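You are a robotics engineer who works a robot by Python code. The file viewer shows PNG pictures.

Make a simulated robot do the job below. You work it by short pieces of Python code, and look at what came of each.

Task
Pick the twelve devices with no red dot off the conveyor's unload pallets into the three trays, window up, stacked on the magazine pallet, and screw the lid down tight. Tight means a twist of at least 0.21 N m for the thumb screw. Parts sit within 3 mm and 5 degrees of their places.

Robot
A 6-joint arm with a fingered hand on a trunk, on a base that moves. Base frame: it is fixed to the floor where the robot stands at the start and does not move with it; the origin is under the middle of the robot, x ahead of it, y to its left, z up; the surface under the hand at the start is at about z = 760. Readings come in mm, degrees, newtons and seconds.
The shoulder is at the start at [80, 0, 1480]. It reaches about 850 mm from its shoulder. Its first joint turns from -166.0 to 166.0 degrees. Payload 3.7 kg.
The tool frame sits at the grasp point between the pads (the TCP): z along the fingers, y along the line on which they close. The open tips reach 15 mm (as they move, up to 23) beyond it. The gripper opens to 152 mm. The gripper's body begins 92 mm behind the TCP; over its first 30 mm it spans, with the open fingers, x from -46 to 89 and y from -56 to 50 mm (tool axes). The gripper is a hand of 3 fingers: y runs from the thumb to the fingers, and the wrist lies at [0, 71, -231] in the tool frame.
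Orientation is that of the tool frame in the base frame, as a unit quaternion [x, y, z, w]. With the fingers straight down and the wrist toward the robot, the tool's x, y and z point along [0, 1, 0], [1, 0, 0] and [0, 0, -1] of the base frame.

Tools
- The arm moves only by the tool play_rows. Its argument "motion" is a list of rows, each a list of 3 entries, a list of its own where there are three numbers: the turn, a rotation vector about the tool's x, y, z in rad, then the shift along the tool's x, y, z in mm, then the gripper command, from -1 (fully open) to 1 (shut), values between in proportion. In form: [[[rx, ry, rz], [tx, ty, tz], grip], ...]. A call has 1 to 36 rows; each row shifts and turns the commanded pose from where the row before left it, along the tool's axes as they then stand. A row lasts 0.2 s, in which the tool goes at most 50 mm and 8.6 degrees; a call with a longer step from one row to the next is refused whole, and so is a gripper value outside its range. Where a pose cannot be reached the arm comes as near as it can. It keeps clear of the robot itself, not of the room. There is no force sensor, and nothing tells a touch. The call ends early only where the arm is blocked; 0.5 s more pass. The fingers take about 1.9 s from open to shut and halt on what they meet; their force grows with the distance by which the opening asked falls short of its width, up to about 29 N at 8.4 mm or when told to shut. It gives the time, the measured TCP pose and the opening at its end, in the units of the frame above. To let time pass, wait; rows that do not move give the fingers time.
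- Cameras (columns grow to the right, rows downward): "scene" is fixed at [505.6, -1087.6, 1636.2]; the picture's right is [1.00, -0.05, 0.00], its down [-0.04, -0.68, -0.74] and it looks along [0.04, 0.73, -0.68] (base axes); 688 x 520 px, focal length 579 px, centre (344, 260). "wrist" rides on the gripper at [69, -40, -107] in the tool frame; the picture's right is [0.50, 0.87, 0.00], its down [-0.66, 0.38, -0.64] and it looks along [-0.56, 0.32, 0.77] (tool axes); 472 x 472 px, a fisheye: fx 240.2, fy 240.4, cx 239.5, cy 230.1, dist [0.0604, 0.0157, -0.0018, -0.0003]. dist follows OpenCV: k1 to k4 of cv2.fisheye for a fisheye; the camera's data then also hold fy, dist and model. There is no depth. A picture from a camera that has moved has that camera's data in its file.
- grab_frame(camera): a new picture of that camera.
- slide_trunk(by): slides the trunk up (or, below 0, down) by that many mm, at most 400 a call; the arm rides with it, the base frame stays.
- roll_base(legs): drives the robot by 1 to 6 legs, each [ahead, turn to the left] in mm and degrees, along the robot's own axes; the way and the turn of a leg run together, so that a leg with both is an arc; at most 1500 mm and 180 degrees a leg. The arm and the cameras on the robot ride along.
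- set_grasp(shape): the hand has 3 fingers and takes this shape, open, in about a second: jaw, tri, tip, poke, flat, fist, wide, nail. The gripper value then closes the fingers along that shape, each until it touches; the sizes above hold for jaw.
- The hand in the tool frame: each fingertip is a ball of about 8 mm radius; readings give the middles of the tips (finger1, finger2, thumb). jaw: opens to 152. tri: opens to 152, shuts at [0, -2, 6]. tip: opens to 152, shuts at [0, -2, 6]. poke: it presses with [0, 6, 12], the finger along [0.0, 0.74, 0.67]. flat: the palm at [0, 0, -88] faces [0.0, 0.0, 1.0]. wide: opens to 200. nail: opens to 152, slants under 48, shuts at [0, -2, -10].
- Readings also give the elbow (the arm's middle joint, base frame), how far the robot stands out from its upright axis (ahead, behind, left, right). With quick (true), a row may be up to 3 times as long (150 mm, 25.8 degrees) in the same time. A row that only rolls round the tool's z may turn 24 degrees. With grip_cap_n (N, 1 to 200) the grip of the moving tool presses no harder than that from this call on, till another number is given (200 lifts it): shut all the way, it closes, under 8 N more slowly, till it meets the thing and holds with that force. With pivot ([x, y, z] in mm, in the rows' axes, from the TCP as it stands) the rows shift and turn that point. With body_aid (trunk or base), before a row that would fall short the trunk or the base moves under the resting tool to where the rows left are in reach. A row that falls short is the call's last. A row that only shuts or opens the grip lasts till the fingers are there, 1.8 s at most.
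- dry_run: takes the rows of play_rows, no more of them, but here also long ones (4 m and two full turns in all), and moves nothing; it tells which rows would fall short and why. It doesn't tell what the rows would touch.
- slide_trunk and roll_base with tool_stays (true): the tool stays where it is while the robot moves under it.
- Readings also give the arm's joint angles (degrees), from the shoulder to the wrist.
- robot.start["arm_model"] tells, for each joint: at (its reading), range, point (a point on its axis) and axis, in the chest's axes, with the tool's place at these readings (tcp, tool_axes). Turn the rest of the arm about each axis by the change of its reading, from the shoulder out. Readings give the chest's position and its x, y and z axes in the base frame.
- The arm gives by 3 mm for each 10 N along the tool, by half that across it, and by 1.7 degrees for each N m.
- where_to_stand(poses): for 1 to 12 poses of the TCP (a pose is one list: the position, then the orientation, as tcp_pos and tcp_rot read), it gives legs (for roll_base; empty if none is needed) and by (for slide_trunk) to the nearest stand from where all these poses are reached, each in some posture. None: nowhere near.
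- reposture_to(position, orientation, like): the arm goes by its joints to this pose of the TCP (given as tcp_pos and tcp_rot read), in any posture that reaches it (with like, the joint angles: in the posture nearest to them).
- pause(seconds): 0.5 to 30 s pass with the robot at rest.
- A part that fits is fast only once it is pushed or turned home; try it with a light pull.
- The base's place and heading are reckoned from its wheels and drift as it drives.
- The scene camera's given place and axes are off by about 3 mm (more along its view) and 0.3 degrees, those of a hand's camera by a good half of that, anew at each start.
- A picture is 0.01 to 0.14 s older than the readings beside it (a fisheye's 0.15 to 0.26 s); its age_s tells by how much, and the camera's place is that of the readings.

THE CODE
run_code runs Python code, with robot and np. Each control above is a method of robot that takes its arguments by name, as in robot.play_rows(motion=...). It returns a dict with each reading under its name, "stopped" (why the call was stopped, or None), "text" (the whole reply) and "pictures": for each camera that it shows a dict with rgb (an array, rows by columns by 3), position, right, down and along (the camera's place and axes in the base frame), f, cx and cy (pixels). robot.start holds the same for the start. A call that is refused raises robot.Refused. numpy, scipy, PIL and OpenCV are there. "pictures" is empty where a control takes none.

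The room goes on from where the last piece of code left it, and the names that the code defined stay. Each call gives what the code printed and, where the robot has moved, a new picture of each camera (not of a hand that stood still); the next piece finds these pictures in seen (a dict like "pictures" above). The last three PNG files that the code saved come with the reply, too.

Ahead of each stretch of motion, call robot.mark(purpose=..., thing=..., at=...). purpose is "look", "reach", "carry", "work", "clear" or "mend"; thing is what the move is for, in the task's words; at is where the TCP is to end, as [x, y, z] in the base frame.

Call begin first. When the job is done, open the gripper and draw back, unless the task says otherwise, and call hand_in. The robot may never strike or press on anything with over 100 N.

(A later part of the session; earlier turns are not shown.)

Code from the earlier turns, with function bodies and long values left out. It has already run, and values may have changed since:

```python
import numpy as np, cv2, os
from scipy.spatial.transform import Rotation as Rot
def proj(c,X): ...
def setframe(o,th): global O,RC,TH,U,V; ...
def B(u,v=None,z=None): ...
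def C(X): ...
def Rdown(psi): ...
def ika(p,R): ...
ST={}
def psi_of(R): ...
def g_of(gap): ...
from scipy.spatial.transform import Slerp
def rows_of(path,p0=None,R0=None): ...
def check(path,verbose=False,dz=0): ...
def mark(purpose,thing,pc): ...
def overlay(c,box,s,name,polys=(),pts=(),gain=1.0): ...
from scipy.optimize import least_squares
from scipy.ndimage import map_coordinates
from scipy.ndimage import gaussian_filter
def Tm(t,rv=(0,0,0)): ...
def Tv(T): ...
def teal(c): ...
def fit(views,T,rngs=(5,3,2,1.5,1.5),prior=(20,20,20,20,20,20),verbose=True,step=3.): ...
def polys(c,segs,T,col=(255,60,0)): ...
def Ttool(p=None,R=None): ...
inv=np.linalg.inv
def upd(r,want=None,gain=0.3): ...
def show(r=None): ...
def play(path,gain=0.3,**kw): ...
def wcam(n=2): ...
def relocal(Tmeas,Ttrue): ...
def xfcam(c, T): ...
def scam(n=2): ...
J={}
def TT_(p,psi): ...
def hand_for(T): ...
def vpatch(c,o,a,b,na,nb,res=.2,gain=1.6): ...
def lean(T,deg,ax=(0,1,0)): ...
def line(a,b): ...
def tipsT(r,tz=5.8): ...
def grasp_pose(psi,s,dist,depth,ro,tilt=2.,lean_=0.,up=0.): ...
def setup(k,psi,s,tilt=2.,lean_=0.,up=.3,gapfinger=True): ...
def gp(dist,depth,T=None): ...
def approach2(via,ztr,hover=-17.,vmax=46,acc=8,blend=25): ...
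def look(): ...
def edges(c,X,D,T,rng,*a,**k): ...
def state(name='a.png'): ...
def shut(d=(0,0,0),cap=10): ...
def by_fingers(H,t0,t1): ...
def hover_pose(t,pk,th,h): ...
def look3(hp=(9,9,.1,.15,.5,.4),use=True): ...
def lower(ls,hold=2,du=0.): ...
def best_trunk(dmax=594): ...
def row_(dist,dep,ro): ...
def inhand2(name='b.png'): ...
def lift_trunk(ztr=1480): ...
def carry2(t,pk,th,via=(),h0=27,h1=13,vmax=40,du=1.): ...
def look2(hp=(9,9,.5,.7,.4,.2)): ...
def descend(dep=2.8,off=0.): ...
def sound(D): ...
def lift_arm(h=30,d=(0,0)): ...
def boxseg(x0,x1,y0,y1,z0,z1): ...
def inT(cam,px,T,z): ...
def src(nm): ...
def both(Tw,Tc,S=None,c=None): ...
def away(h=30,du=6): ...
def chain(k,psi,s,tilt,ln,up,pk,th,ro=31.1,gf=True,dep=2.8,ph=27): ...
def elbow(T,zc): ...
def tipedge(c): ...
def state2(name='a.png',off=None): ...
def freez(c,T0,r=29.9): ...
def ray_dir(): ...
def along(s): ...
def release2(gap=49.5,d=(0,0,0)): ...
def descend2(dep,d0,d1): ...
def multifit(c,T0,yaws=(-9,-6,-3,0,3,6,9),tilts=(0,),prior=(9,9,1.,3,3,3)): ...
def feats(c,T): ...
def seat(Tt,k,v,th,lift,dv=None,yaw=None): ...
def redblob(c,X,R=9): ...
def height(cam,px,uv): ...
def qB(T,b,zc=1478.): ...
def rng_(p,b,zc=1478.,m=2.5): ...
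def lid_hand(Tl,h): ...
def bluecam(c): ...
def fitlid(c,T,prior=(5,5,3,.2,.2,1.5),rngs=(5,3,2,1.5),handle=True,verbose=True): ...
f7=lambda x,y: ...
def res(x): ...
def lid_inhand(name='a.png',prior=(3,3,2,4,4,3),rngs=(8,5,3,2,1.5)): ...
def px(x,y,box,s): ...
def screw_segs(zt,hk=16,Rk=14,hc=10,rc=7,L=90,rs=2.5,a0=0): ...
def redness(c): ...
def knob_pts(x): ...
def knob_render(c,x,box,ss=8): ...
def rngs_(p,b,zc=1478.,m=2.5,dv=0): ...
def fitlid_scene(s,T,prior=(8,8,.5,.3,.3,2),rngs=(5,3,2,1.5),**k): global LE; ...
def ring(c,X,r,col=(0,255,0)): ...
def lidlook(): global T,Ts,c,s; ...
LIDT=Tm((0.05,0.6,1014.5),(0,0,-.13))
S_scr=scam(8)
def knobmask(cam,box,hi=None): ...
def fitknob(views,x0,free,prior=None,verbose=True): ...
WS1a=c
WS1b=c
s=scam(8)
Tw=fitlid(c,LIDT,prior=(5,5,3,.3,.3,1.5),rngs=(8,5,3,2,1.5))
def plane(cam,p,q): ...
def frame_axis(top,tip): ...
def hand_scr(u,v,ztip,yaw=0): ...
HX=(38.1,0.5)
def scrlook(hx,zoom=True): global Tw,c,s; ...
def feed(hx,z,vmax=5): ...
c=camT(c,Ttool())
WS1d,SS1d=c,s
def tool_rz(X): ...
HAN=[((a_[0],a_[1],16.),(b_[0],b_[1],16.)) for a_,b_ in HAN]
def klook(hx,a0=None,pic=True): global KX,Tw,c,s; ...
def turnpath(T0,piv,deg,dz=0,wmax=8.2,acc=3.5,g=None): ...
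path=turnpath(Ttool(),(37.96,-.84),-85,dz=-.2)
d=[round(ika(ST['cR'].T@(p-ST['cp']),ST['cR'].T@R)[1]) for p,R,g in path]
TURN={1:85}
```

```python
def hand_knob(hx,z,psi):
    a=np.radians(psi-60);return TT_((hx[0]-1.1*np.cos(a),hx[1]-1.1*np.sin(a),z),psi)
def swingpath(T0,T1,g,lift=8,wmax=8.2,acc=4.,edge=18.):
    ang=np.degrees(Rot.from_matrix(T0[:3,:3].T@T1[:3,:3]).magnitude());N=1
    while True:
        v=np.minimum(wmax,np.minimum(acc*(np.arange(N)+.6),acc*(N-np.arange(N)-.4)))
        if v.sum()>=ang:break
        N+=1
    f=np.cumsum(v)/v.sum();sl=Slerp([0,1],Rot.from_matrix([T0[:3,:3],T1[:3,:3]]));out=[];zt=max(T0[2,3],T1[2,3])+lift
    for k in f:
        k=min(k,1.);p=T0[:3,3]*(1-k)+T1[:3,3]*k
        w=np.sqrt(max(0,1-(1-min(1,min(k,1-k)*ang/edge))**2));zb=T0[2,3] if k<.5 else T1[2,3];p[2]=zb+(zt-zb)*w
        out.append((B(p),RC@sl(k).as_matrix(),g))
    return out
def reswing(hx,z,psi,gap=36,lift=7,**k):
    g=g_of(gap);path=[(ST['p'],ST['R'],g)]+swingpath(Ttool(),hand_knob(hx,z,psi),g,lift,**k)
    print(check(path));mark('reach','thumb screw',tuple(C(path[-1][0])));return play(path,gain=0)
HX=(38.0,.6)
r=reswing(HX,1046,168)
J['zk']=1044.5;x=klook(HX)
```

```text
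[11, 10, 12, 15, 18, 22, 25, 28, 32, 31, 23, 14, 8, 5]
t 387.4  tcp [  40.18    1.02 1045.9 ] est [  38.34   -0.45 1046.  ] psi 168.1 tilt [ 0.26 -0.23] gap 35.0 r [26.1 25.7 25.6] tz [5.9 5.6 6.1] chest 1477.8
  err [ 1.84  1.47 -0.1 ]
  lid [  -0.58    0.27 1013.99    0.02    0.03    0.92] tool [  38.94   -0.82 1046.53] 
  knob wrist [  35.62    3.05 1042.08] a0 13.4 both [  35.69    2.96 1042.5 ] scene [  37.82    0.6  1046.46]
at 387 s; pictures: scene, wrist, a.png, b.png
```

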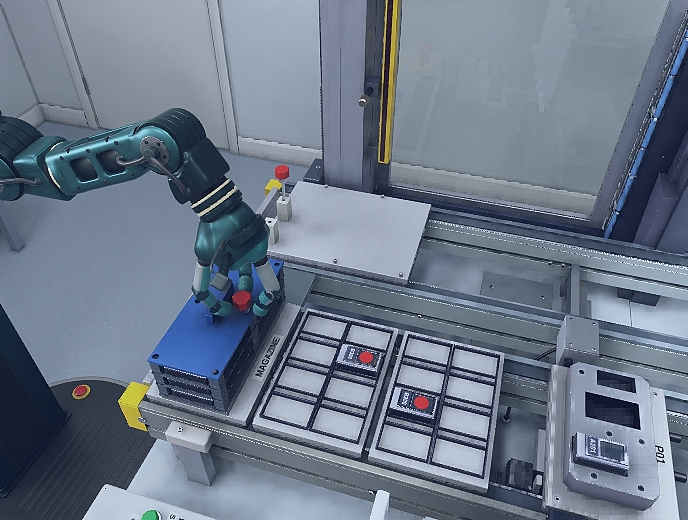

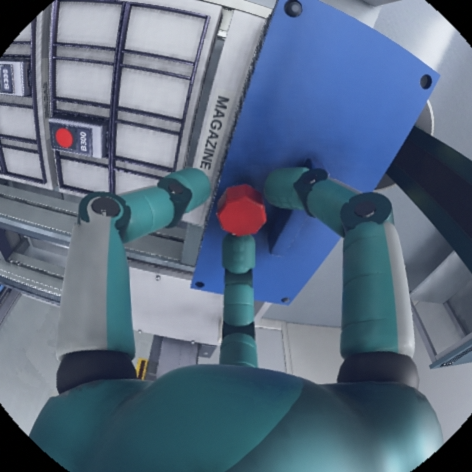

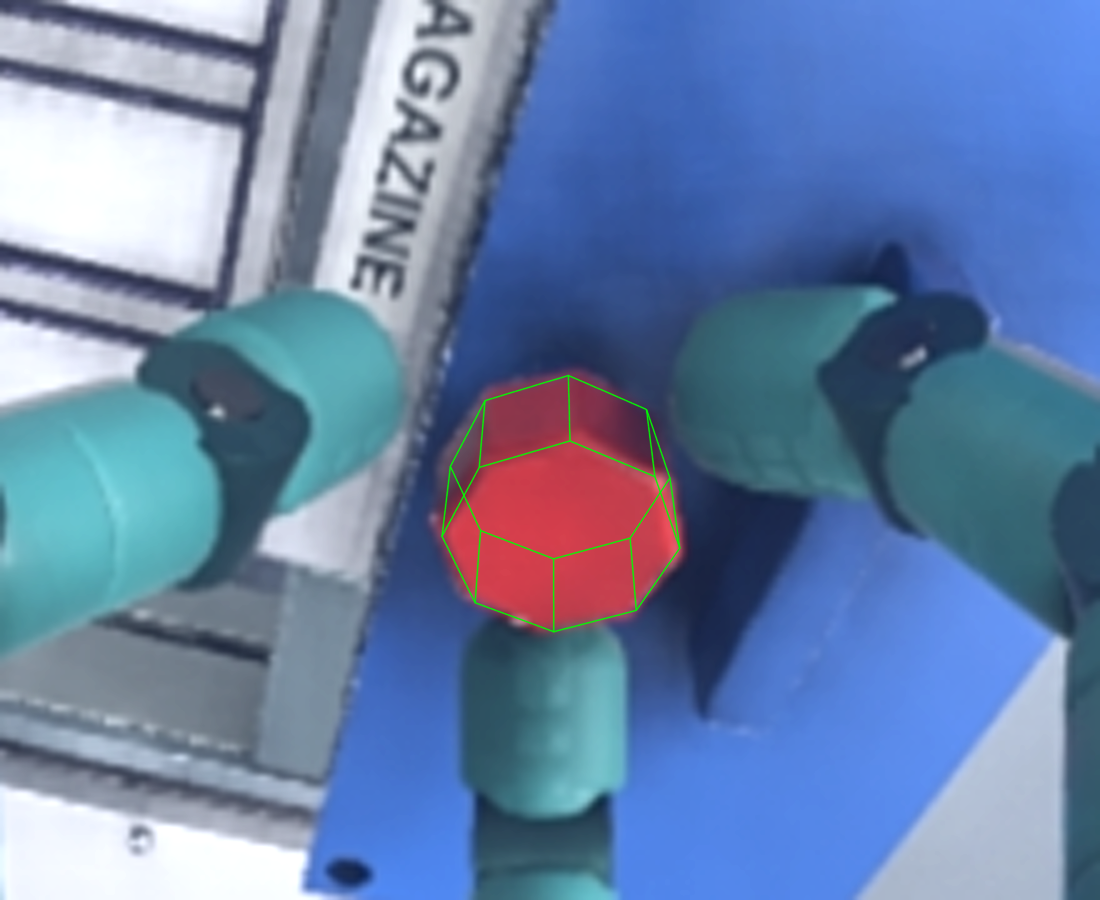

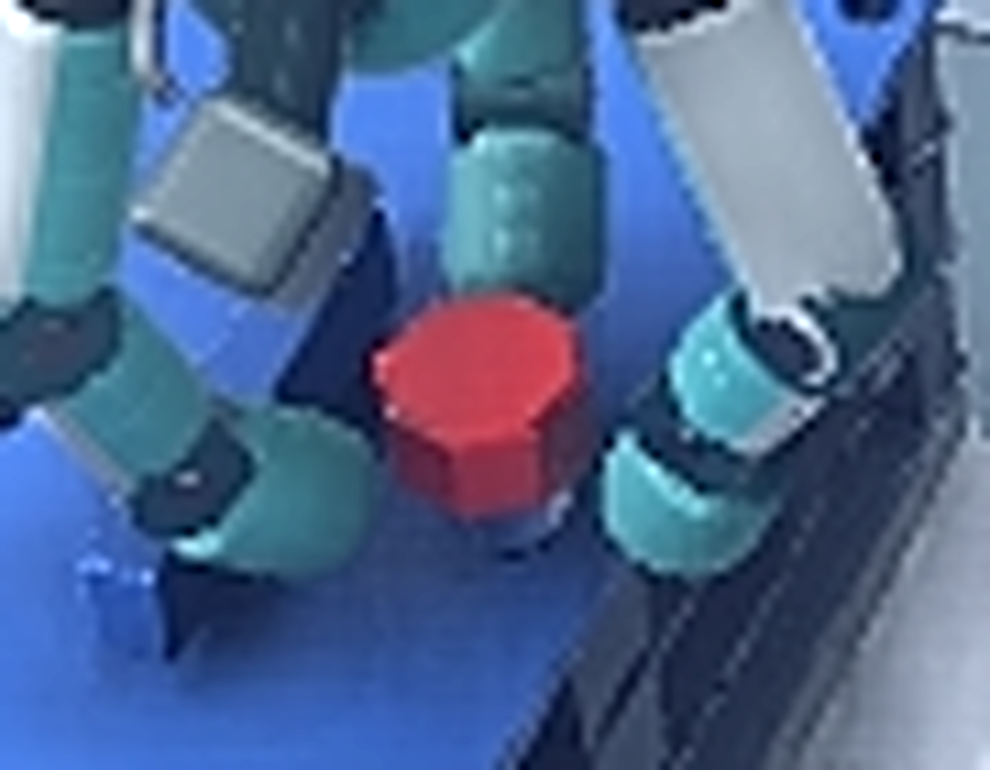

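```python
x=klook(HX)
def knobtop_scene(s,x0):
    # the bright top face only
    im=s['rgb'].astype(float);a=np.radians(x0[5]+np.arange(9)*45);P=np.c_[13.55*np.cos(a),13.55*np.sin(a),0*a]
    cam=dict(s);cam['rgb']=np.repeat(np.clip(redness(s)+60,0,255)[...,None],3,2).astype(np.uint8)
    segs=[(P[i]*.85+P[i+1]*.15,P[i]*.15+P[i+1]*.85) for i in range(8) if ((P[i]+P[i+1])/2)@[-.52,.85,0]>-2]
    T=fit([(cam,segs)],Tm(x0[:3]),rngs=(2.5,1.5,1.5),prior=(20,20,.01,.01,.01,.01),step=1.5,verbose=False);return T[:3,3]
print(knobtop_scene(s,[38,.5,1045,0,0,x[5]]),knobtop_scene(SS1d,[38,.5,1045,0,0,2]))
```

```text
lid [  -0.59    0.27 1013.97    0.02    0.03    0.92] tool [  38.94   -0.82 1046.56] 
  knob wrist [  35.61    3.14 1041.96] a0 13.8 both [  35.67    2.98 1042.42] scene [  37.82    0.6  1046.45]
[  37.29    0.97 1045.  ] [  38.97    1.59 1045.  ]
at 387 s; pictures: a.png, b.png
```

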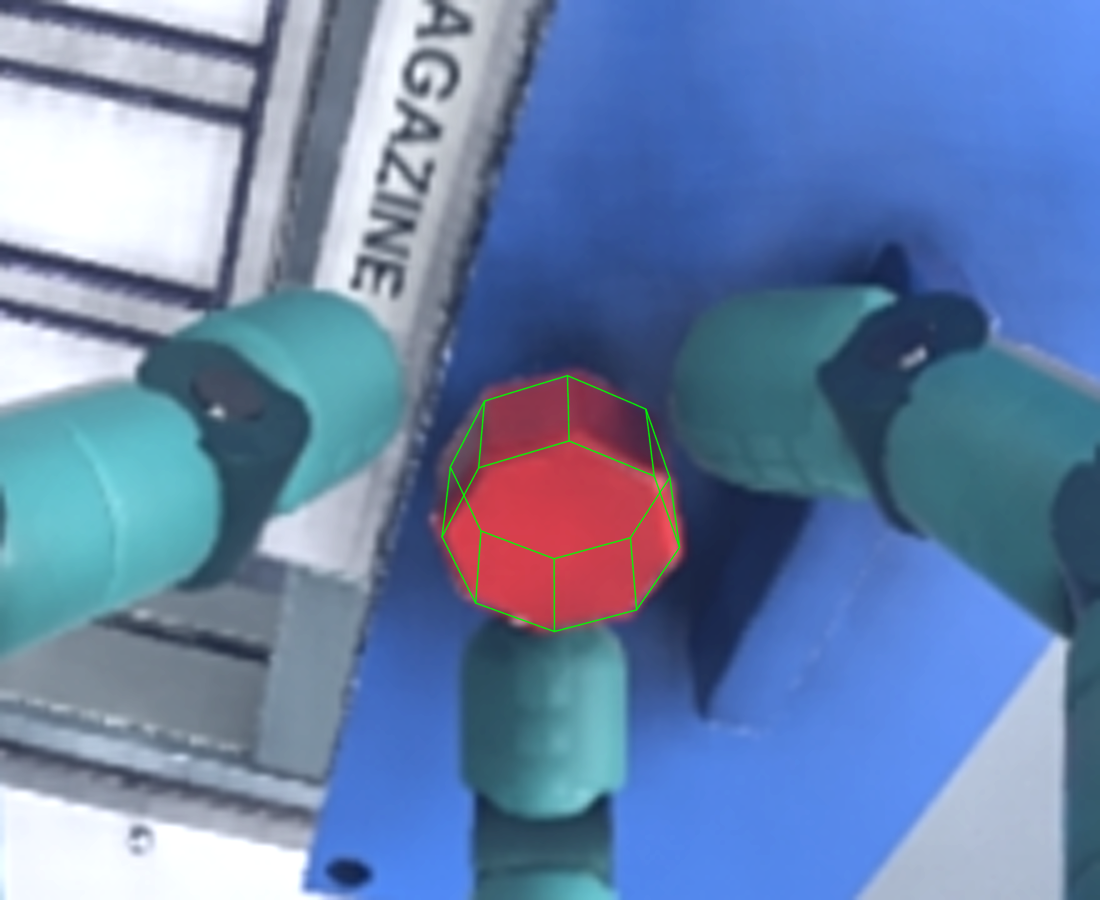

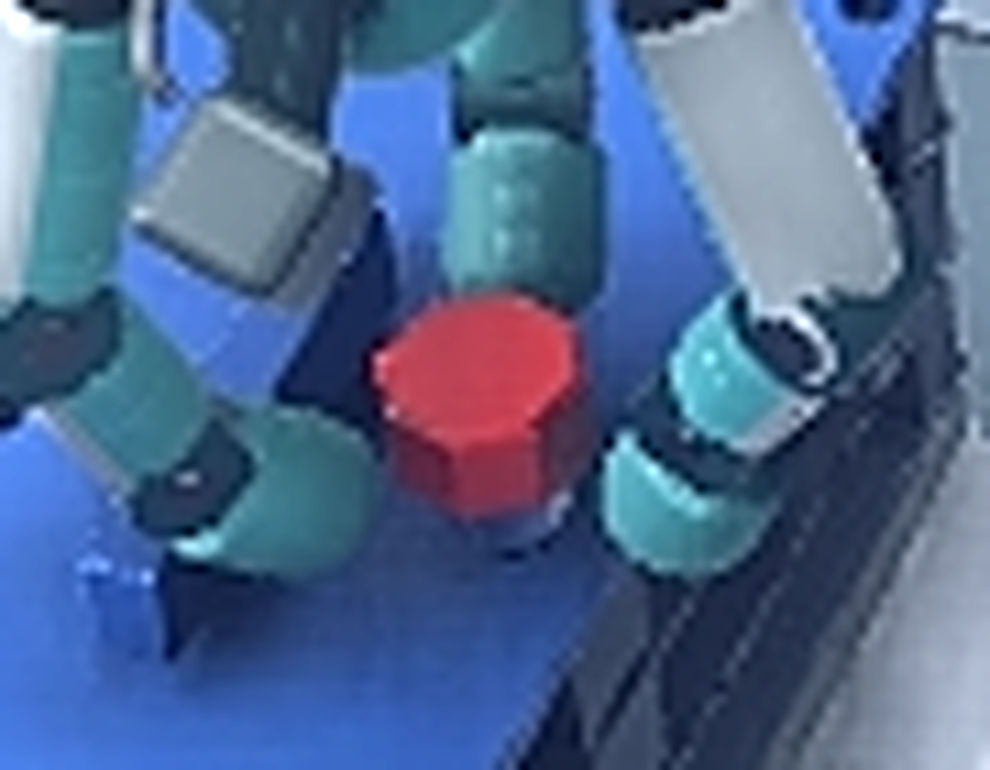

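```python
r=robot.pause(seconds=.5);upd(r);show(r);x=klook(HX)
print(knobtop_scene(s,[38,.5,1045,0,0,x[5]]))
```

```text
t 387.9  tcp [  40.06    0.77 1045.8 ] est [  38.34   -0.45 1046.  ] psi 167.9 tilt [ 0.26 -0.23] gap 35.0 r [26.1 25.7 25.6] tz [5.9 5.6 6.1] chest 1477.8
  lid [  -0.27    1.04 1015.02   -0.04    0.06   -0.03] tool [  38.62   -0.97 1045.52] 
  knob wrist [  35.61    3.03 1042.34] a0 13.5 both [  35.67    2.97 1042.64] scene [  37.74    0.6  1046.41]
[  37.32    0.98 1045.  ]
at 388 s; pictures: scene, wrist, a.png, b.png
```

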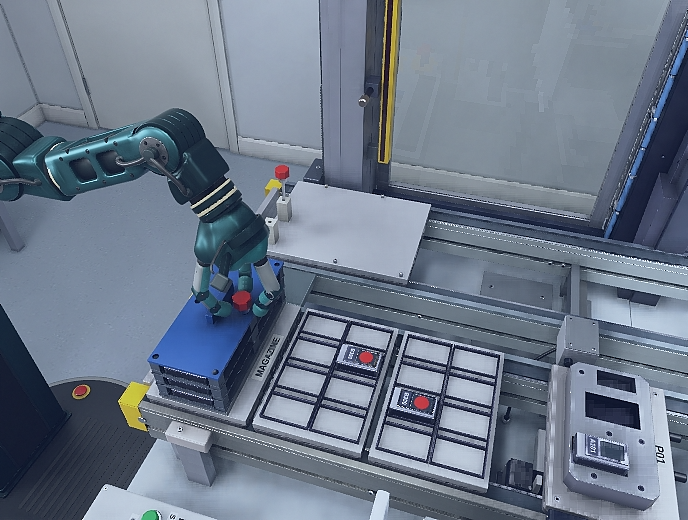

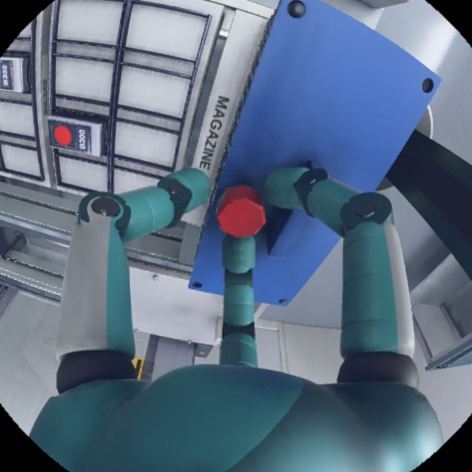

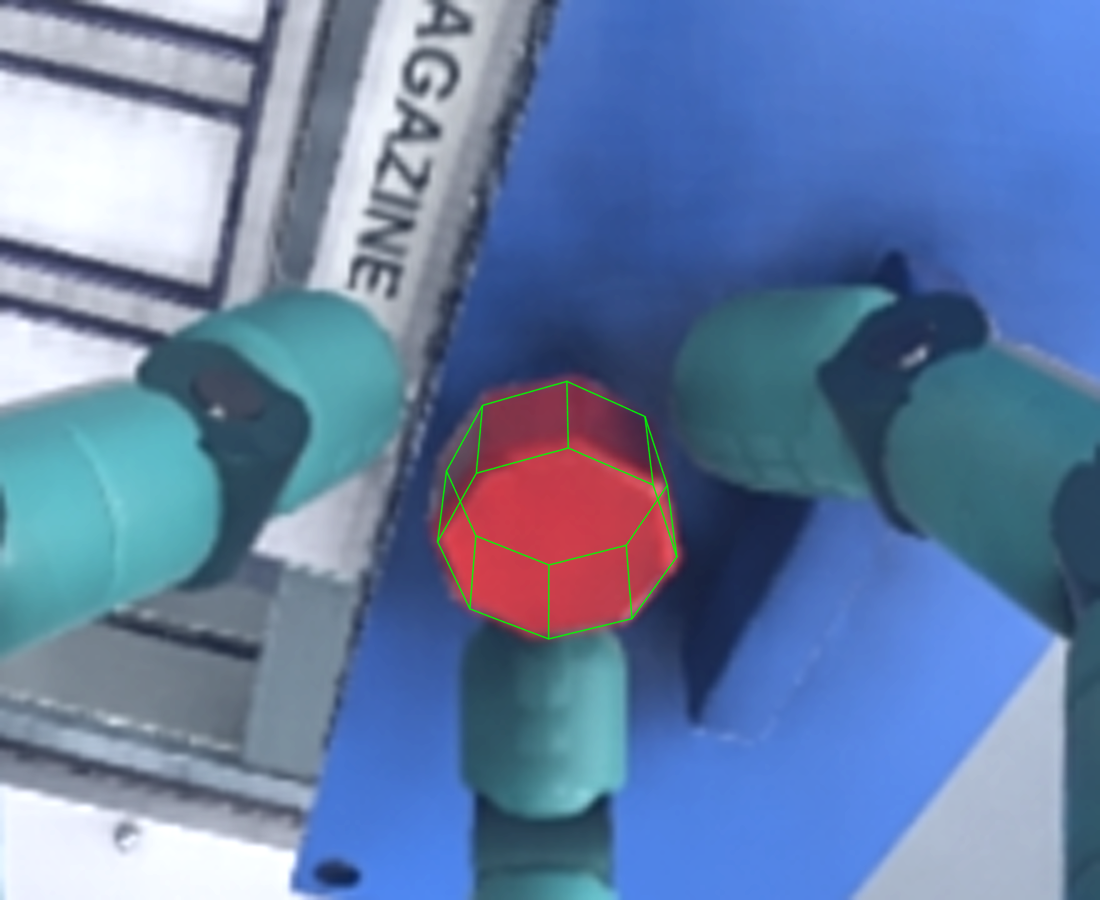

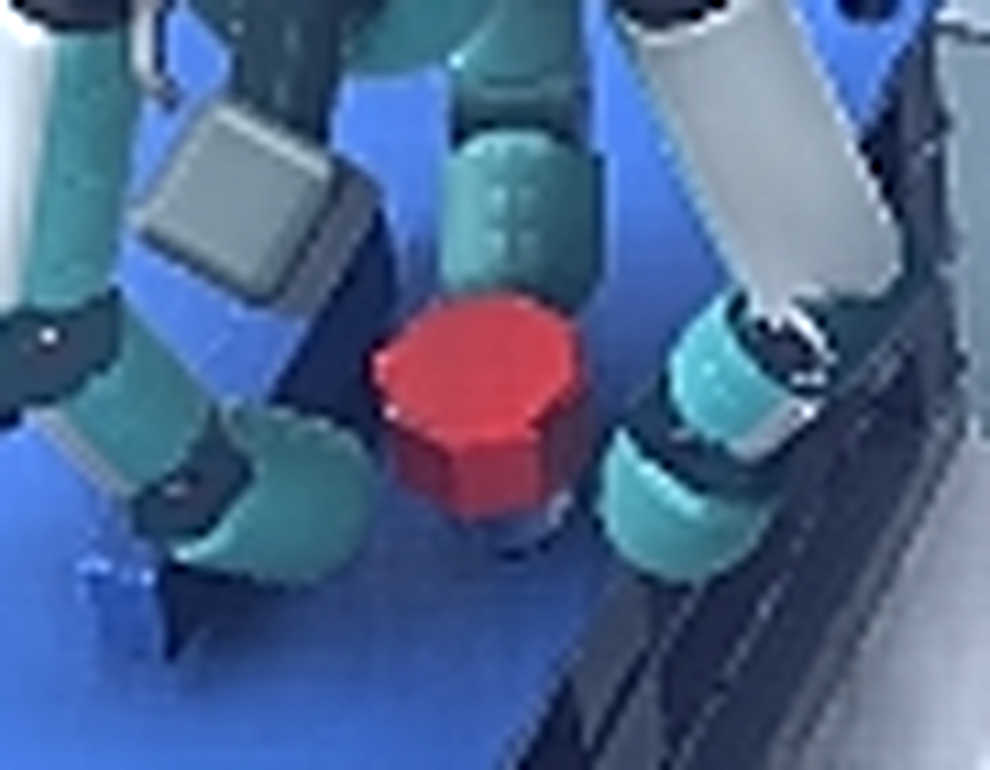

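```python
def chroma(cam):
    im=cam['rgb'].astype(float);k=dict(cam);k['rgb']=np.repeat(np.clip(redness(cam)*1.0+110,0,255)[...,None],3,2).astype(np.uint8);return k
def knob_edges(cams,x0,free,verbose=True,prior=None):
    x=np.array(x0,float);E=[(i,(i+1)%8) for i in range(8)]+[(8+i,8+(i+1)%8) for i in range(8)]+[(i,i+8) for i in range(8)]
    G=[gaussian_filter(redness(k),.5) for k in cams]
    for rng in (3,2,1.5,1.5):
        M=[]
        for cam,g in zip(cams,G):
            P=knob_pts(x);p=proj(cam,B(P));h=cv2.convexHull(p.astype(np.float32),returnPoints=False).ravel();cen=p.mean(0)
            for i,j in zip(h,np.roll(h,1)):
                L=np.linalg.norm(p[i]-p[j])
                if L<3:continue
                n=np.array([p[i][1]-p[j][1],p[j][0]-p[i][0]])/L;n*=np.sign(n@(p[i]-cen))
                for t in np.arange(1.5,L-1.4,1.)/L:
                    q=p[i]*(1-t)+p[j]*t;d=np.arange(-rng-1,rng+1.01,.1);pr=map_coordinates(g,[q[1]+n[1]*d,q[0]+n[0]*d],order=3,prefilter=False);gr=-np.gradient(pr,d);k=gr[10:-10].argmax()+10
                    if gr[k]<10 or k in(10,len(d)-11):continue
                    w=np.clip(gr[k-10:k+11]-.4*gr[k],0,None);M.append((cam,i,j,t,q+n*(w@d[k-10:k+11])/w.sum(),n,min(gr[k]/30,1)))
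        def res(y):
            xx=x.copy();xx[free]=y;P=knob_pts(xx);pp={id(k):proj(k,B(P)) for k in cams}
            R=[w*((pp[id(k)][i]*(1-t)+pp[id(k)][j]*t-e)@n) for k,i,j,t,e,n,w in M]
            return np.r_[R,[] if prior is None else (y-np.array(x0,float)[free])/prior]
        so=least_squares(res,x[free],loss='cauchy',f_scale=.25);x[free]=so.x
    if verbose:print('  edges n',len(M),'med %.2f'%np.median(abs(so.fun)),x.round(2))
    return x
knob_edges([WS1a,WS1b],[-32,261.5,1037.3,13.55,14.3,1.6],[0,1,2,3,4,5])
cw=xfcam(c,LIDT@inv(Tw))
for Rk,hk in((13.55,14.3),(14,14)):
    for a0 in(8,14):xe=knob_edges([cw],[36,1.5,1045,Rk,hk,a0],[0,1,2,5])
    knob_edges([WS1d],[38,1,1047,Rk,hk,2],[0,1,2,5]);knob_edges([WS1b],[-32,261.5,1037.3,Rk,hk,1.6],[0,1,2,5])
overlay(cw,(205,170,280,250),12,'a.png',polys(cw,screw_segs(xe[2],14,14,11,a0=xe[5])[:24],Tm((xe[0],xe[1],0)),(0,255,0)),gain=1.3)
overlay(s,(226,286,260,320),28,'b.png',[ring(s,(37.6,.6,1014.5),7),ring(s,(37.6,.6,1020),7,(255,255,0))],gain=1.8)
overlay(S_scr,(255,183,283,215),28,'c.png',gain=1.3)
```

```text
edges n 235 med 0.19 [ -31.78  260.93 1037.66   13.81   13.38   -0.45]
  edges n 132 med 0.10 [  36.56    0.35 1045.69   13.55   14.3     8.5 ]
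  edges n 132 med 0.10 [  36.56    0.36 1045.69   13.55   14.3     8.48]
  edges n 107 med 0.08 [  38.98   -0.66 1047.76   13.55   14.3     1.56]
  edges n 127 med 0.10 [ -31.99  260.77 1038.19   13.55   14.3     0.46]
  edges n 136 med 0.11 [  36.02    2.03 1043.14   14.     14.      7.93]
  edges n 136 med 0.10 [  36.02    2.04 1043.13   14.     14.      7.91]
  edges n 108 med 0.10 [  38.71    0.98 1045.43   14.     14.      1.27]
  edges n 127 med 0.10 [ -32.31  262.44 1035.64   14.     14.     -0.05]
at 388 s; pictures: a.png, b.png, c.png
```

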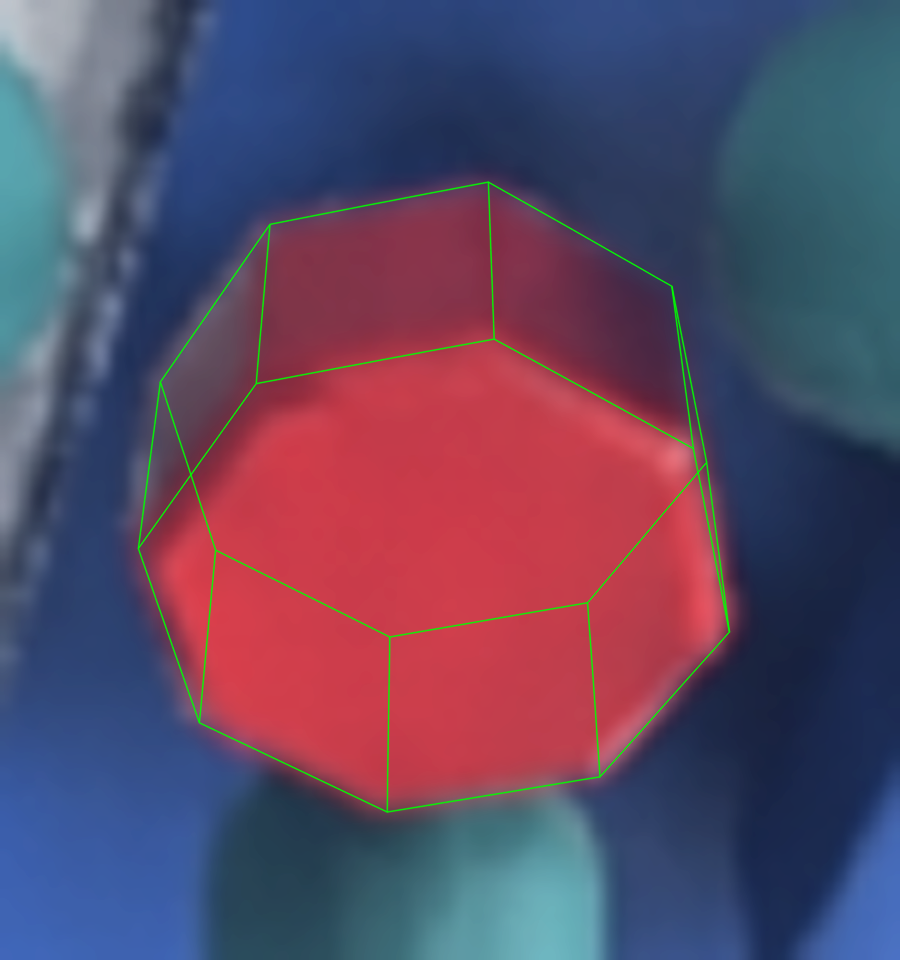

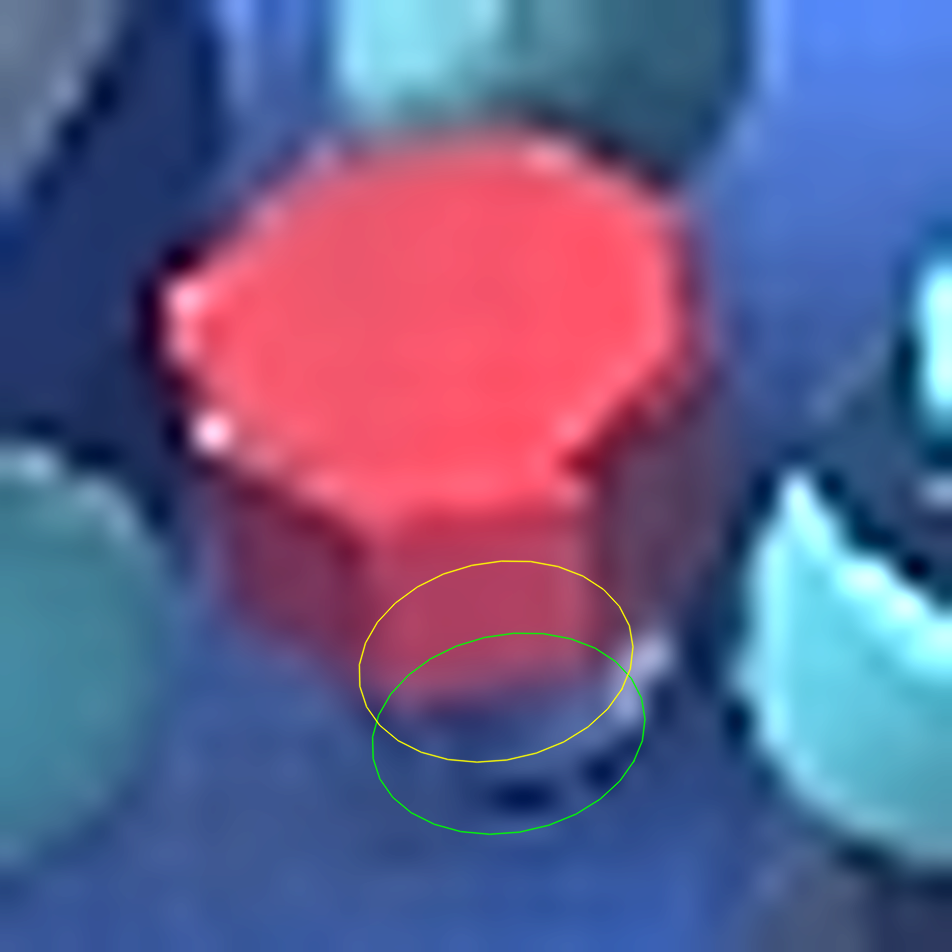

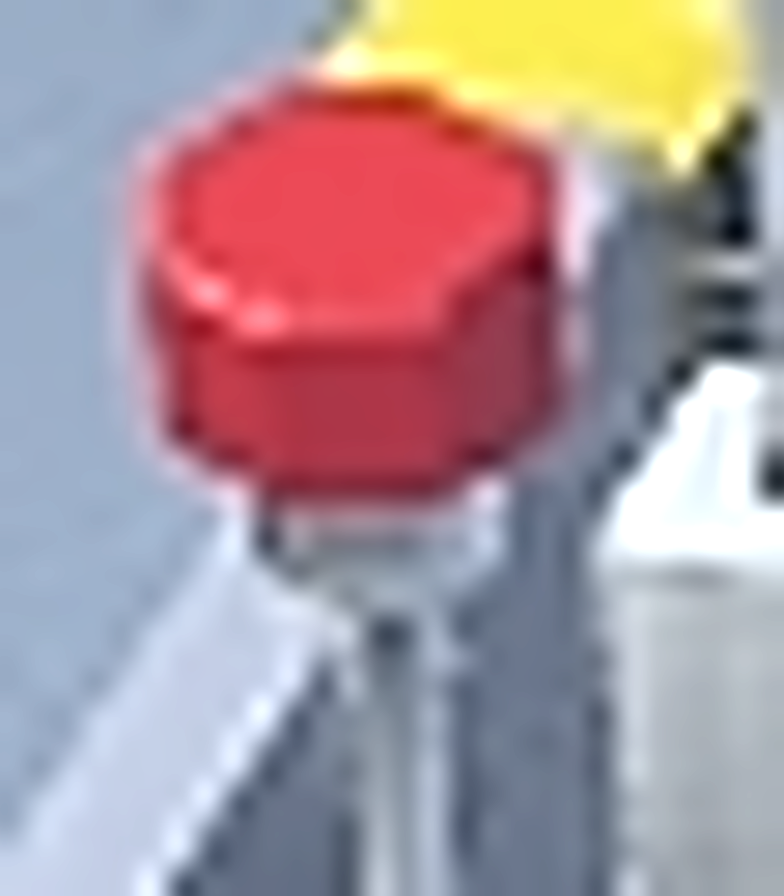

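```python
KR,KH=13.8,13.8
def klook(hx,pic=True):
    global c,s,Tw,KX,cw
    c=wcam(6);s=scam(6);Tw=fitlid(c,LIDT,prior=(5,5,3,.3,.3,1.5),rngs=(5,3,2,1.5),verbose=False)
    cw=xfcam(c,LIDT@inv(Tw));Tt=LIDT@inv(Tw)@Ttool();best=None
    for a in (0,15,30):
        x0=fitknob([(cw,-1)],[hx[0],hx[1],J['zk'],13.55,14.3,a],[0,1,5],verbose=False);x0[3:5]=KR,KH
        x=knob_edges([cw],x0,[0,1,2,5],verbose=False);p=proj(cw,B(knob_pts(x)));box=np.r_[np.floor(p.min(0))-7,np.ceil(p.max(0))+8].astype(int)
        ok=1.-cv2.dilate(teal(cw).astype(np.uint8),np.ones((5,5),np.uint8))[box[1]:box[3],box[0]:box[2]];co=(((knob_render(cw,x,box)-knobmask(cw,box))*ok)**2).sum()
        if best is None or co<best[0]:best=(co,x)
    x=best[1];KX=x;J['Tt']=Tt;st=knobtop_scene(s,[x[0],x[1],1042,0,0,x[5]])
    print('  lid',Tv(Tw),'tool',Tt[:3,3].round(2),'\n  knob',x[:3].round(2),'a0 %.1f'%(x[5]%45),'scene@1042',st[:2].round(2))
    if pic:
        overlay(cw,(160,130,320,280),6,'a.png',polys(cw,screw_segs(x[2],KH,KR,11,a0=x[5])[:24],Tm((x[0],x[1],0)),(0,255,0)),gain=1.3)
        p=np.round(proj(s,B(hx[0],hx[1],1030))).astype(int);overlay(s,(p[0]-32,p[1]-28,p[0]+32,p[1]+22),14,'b.png',gain=1.6)
    return x
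def stroke(hx,deg,dz=-1.5,cap=12,shift=None,gap=17,**k):
    path=[];T0=Ttool();g=g_of(gap)
    if shift is not None: T0=shift;path.append((B(T0[:3,3]),RC@T0[:3,:3],ST['g']))
    path.append((B(T0[:3,3]),RC@T0[:3,:3],g))
    a=np.radians(psi_of(RC@T0[:3,:3])-60);piv=T0[:2,3]+1.1*np.array([np.cos(a),np.sin(a)])
    tp=turnpath(T0,piv,-deg,0,g=g,**k);n=len(tp)
    tp=[(p+[0,0,dz*min(1,(i+1)/3)],R,g_) for i,(p,R,g_) in enumerate(tp)]
    path+=tp+[tp[-1]];print(check(path));mark('work','thumb screw',tuple(C(path[-1][0])));return play(path,gain=0,grip_cap_n=cap)
def reswing(hx,z,psi,gap=36,lift=7,**k):
    g=g_of(gap);path=[(ST['p'],ST['R'],g)]+swingpath(Ttool(),hand_knob(hx,z,psi),g,lift,**k);path.append(path[-1])
    print(check(path));mark('reach','thumb screw',tuple(C(path[-1][0])));return play(path,gain=0)
x=klook(HX,False);relocal(Tw,LIDT)
HX=(37.2,.8)
r=stroke(HX,92,shift=hand_knob(HX,1045.5,168));TURN[1]+=92
x=klook(HX)
```

```text
lid [  -0.28    1.04 1015.02   -0.05    0.05   -0.02] tool [  38.64   -0.98 1045.51] 
  knob [  36.39    0.94 1044.63] a0 7.9 scene@1042 [35.76  3.54]
[5, 5, 9, 16, 25, 33, 32, 29, 26, 22, 19, 15, 13, 10, 10, 10]
t 392.1  tcp [  38.41    2.08 1042.7 ] est [  36.14    0.5  1044.  ] psi 75.7 tilt [ 0.37 -0.44] gap 24.8 r [18.1 19.9 19. ] tz [5.3 6.  4.4] chest 1478.6
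  err [ 2.26  1.59 -1.3 ]
  lid [   0.42   -0.11 1014.91    0.3     0.98    0.19] tool [  35.27    1.17 1044.2 ] 
  knob [  36.98    0.95 1044.34] a0 4.6 scene@1042 [36.07  3.29]
at 392 s; pictures: scene, wrist, a.png, b.png
```

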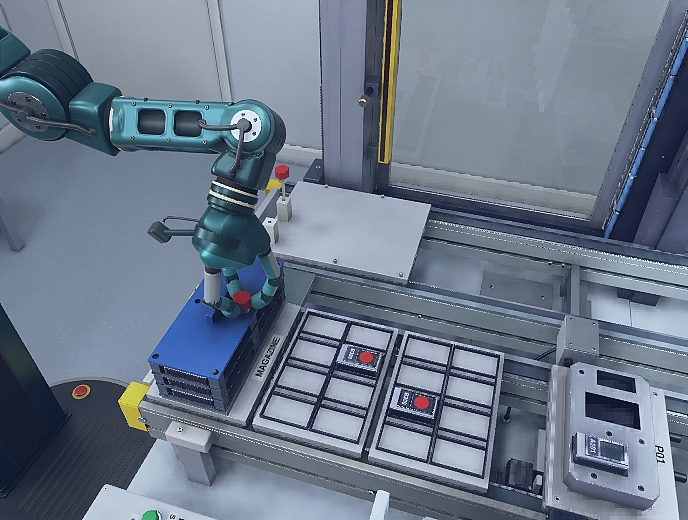

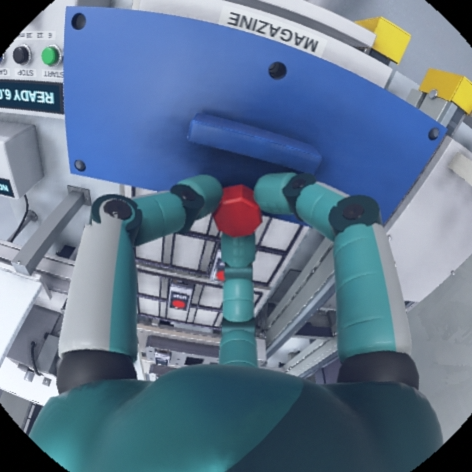

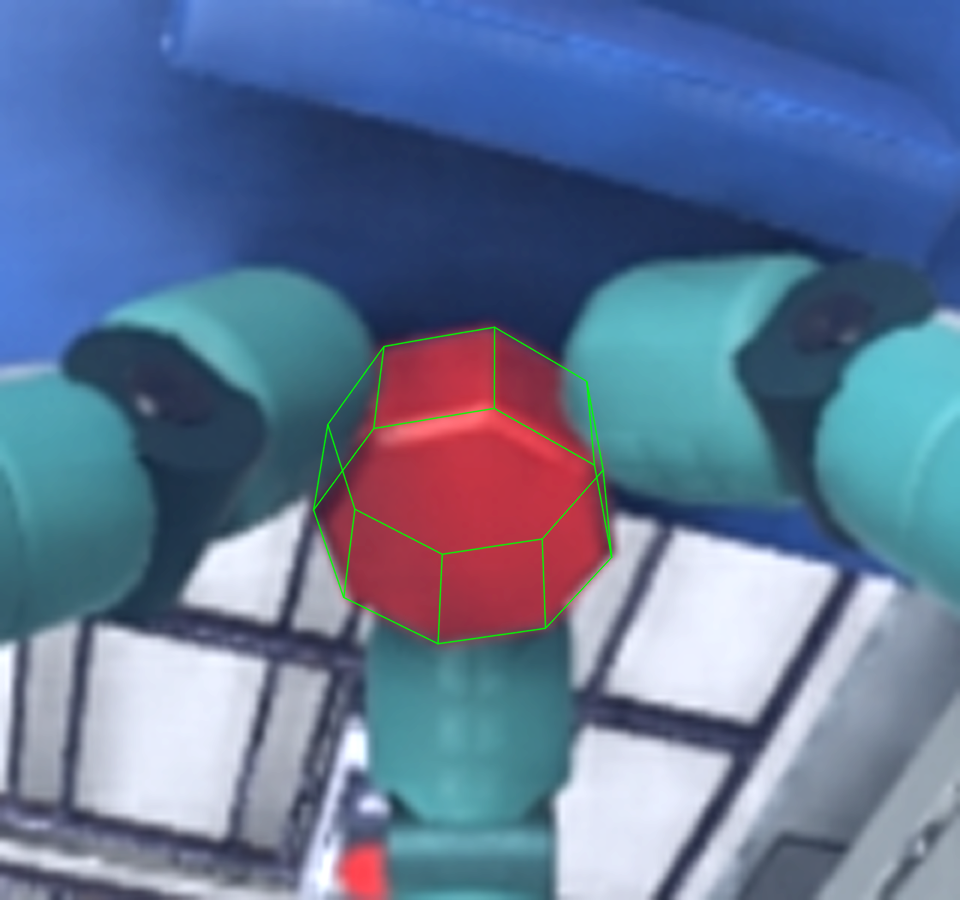

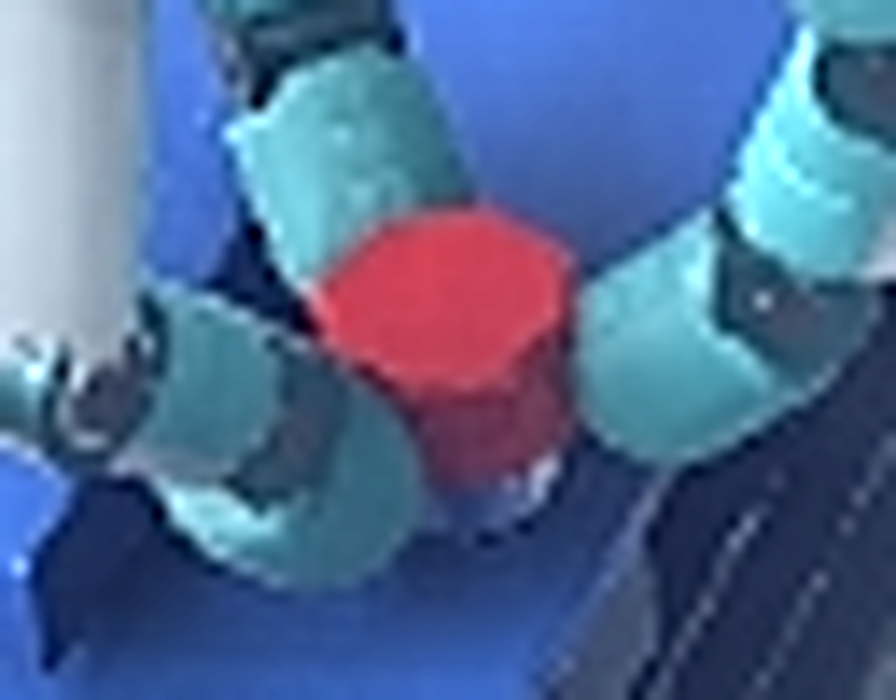

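```python
def play_roll(path,**kw):
    rows=rows_of(path);carry=np.zeros(2)
    big=[abs(w[0][2])>np.radians(8.4) for w in rows]
    # any small tilt is put into the short rows, so that the long ones only roll
    for w,b_ in zip(rows,big):
        v=np.array(w[0][:2])+carry
        if b_:
            w[0][0]=w[0][1]=0.;carry=v
        else:
            w[0][0],w[0][1]=float(v[0]),float(v[1]);carry=np.zeros(2)
        a=-w[0][2];carry=np.array([[np.cos(a),-np.sin(a)],[np.sin(a),np.cos(a)]])@carry
    r=robot.play_rows(motion=rows,**kw);upd(r,path[-1],0);ST['g']=path[-1][2];ST['want']=path[-1];show(r);print('  err',RC.T@(ST['pm']-path[-1][0]))
    if r['stopped']:print(r['text'])
    return r
def stroke(hx,deg,dz=-1.5,cap=12,shift=None,gap=17,wmax=12,acc=4):
    path=[];T0=Ttool();g=g_of(gap)
    if shift is not None: T0=shift;path.append((B(T0[:3,3]),RC@T0[:3,:3],ST['g']))
    path.append((B(T0[:3,3]),RC@T0[:3,:3],g))
    a=np.radians(psi_of(RC@T0[:3,:3])-60);piv=T0[:2,3]+1.1*np.array([np.cos(a),np.sin(a)])
    tp=turnpath(T0,piv,-deg,0,g=g,wmax=wmax,acc=acc)
    tp=[(p+[0,0,dz*min(1,(i+1)/3)],R,g_) for i,(p,R,g_) in enumerate(tp)]
    path+=tp+[tp[-1]];m=check(path);assert min(m)>=2,m;mark('work','thumb screw',tuple(C(path[-1][0])));return play_roll(path,grip_cap_n=cap)
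def reswing(hx,z,psi,gap=36,lift=7,wmax=14,acc=6):
    g=g_of(gap);path=[(ST['p'],ST['R'],g)]+swingpath(Ttool(),hand_knob(hx,z,psi),g,lift,wmax=wmax,acc=acc);path.append(path[-1])
    m=check(path);assert min(m)>=2,m;mark('reach','thumb screw',tuple(C(path[-1][0])));return play_roll(path)
r=reswing(HX,1045.2,168);x=klook(HX)
```

```text
Traceback (most recent call last):
  File "code274", line 26, in <module>
    r=reswing(HX,1045.2,168);x=klook(HX)
  File "code274", line 25, in reswing
    m=check(path);assert min(m)>=2,m;mark('reach','thumb screw',tuple(C(path[-1][0])));return play_roll(path)
                                                                                              ~~~~~~~~~^^^^^^
  File "code274", line 12, in play_roll
    r=robot.play_rows(motion=rows,**kw);upd(r,path[-1],0);ST['g']=path[-1][2];ST['want']=path[-1];show(r);print('  err',RC.T@(ST['pm']-path[-1][0]))
Refused: row 3 steps farther than a row can; nothing moved
at 392 s; pictures: scene, wrist
```

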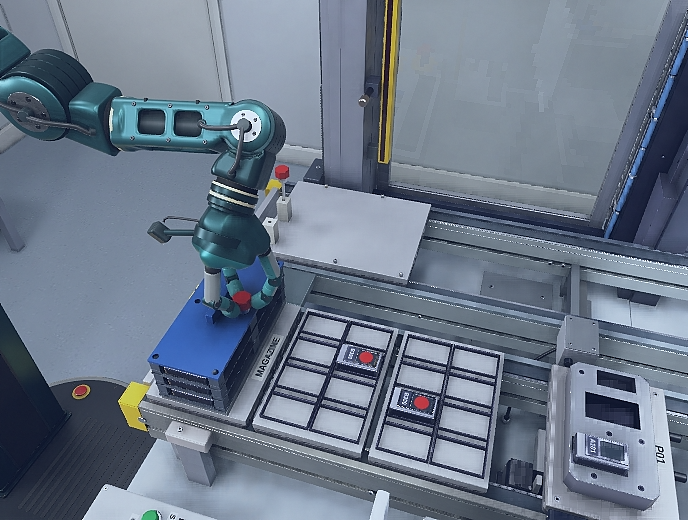

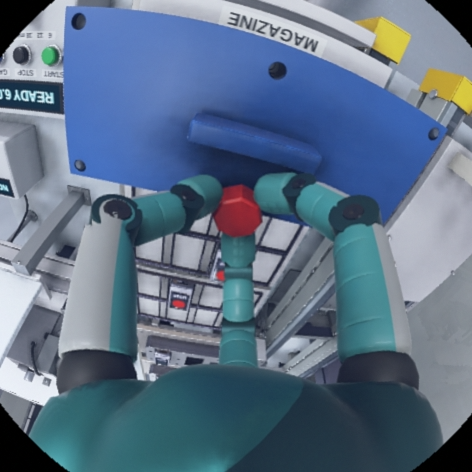

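```python
ST['p']=B(35.8,1.55,1044.)
def true_tool():
    Tt=J['Tt'].copy();a=np.radians(psi_of(RC@Tt[:3,:3])-60);Tt[:2,3]+=1.1*np.array([np.cos(a),np.sin(a)]);return Tt
def set_est(T):ST['p']=B(T[:3,3]);ST['R']=RC@T[:3,:3]
def steps(total,head,tail,wmax):
    mid=total-sum(head)-sum(tail);n=int(np.ceil(mid/wmax));return list(head)+[mid/n]*n+list(tail)
def play_roll(path,**kw):
    rows=rows_of(path)
    for w in rows:
        if abs(w[0][2])>np.radians(8.5):
            assert np.abs(w[0][:2]).max()<1e-6 and np.abs(w[1]).max()<1e-6;w[0][0]=w[0][1]=0.;w[1]=[0.,0.,0.]
    m=check(path);assert min(m)>=2,m
    r=robot.play_rows(motion=rows,**kw);upd(r,path[-1],0);ST['g']=path[-1][2];ST['want']=path[-1];show(r);print('  err',RC.T@(ST['pm']-path[-1][0]))
    if r['stopped']:print(r['text'])
    return r
def PP(p,psi,g):return (B(*p),Rdown(psi),g)
def stroke(deg,dz=-1.5,cap=12,shift=None,gap=17,wmax=12):
    p=Ttool()[:3,3].copy();psi=psi_of(ST['R']);g=g_of(gap);path=[]
    if shift is not None: p=np.array(shift,float);path.append(PP(p,psi,ST['g']))
    path.append((path[-1][0],path[-1][1],g) if path else (ST['p'],ST['R'],g))
    st=steps(deg,(4,8),(8,4),wmax) if deg>30 else [deg/np.ceil(deg/4)]*int(np.ceil(deg/4))
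    for i,a in enumerate(np.cumsum(st)):path.append(PP(p+[0,0,dz*min(1,(i+1)/2)],psi-a,g))
    path.append(path[-1]);mark('work','thumb screw',tuple(C(path[-1][0])));return play_roll(path,grip_cap_n=cap)
def reswing(hx,z,psi1,gap=36,lift=7,wmax=15):
    g=g_of(gap);p0=Ttool()[:3,3].copy();psi=psi_of(ST['R']);path=[(ST['p'],ST['R'],g)];st=steps((psi1-psi)%360,(3,8),(8,3),wmax);n=len(st)
    top=np.array([hx[0],hx[1],max(z,p0[2])+lift]);p1=np.array([hx[0],hx[1],z])
    for i,a in enumerate(np.cumsum(st)):
        p=p0+.6*(top-p0) if i==0 else p1 if i==n-1 else p1+.6*(top-p1) if i==n-2 else top
        path.append(PP(p,psi+a,g))
    path.append(path[-1]);mark('reach','thumb screw',tuple(C(path[-1][0])));return play_roll(path)
HX=(37.0,.9)
r=reswing(HX,1045.2,168);x=klook(HX);print(true_tool()[:3,3])
```

```text
t 395.3  tcp [  40.09    3.01 1046.6 ] est [  37.     0.9 1045.2] psi 167.8 tilt [ 0.18 -0.31] gap 35.6 r [25.  26.8 26. ] tz [5.8 5.2 5.5] chest 1478.6
  err [3.09 2.11 1.4 ]
  lid [  -0.49    0.97 1012.45   -0.04    0.03    1.22] tool [  37.51   -0.37 1047.27] 
  knob [  36.4     0.93 1044.3 ] a0 6.8 scene@1042 [35.9   3.26]
[  37.19    0.68 1047.27]
at 395 s; pictures: scene, wrist, a.png, b.png
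```

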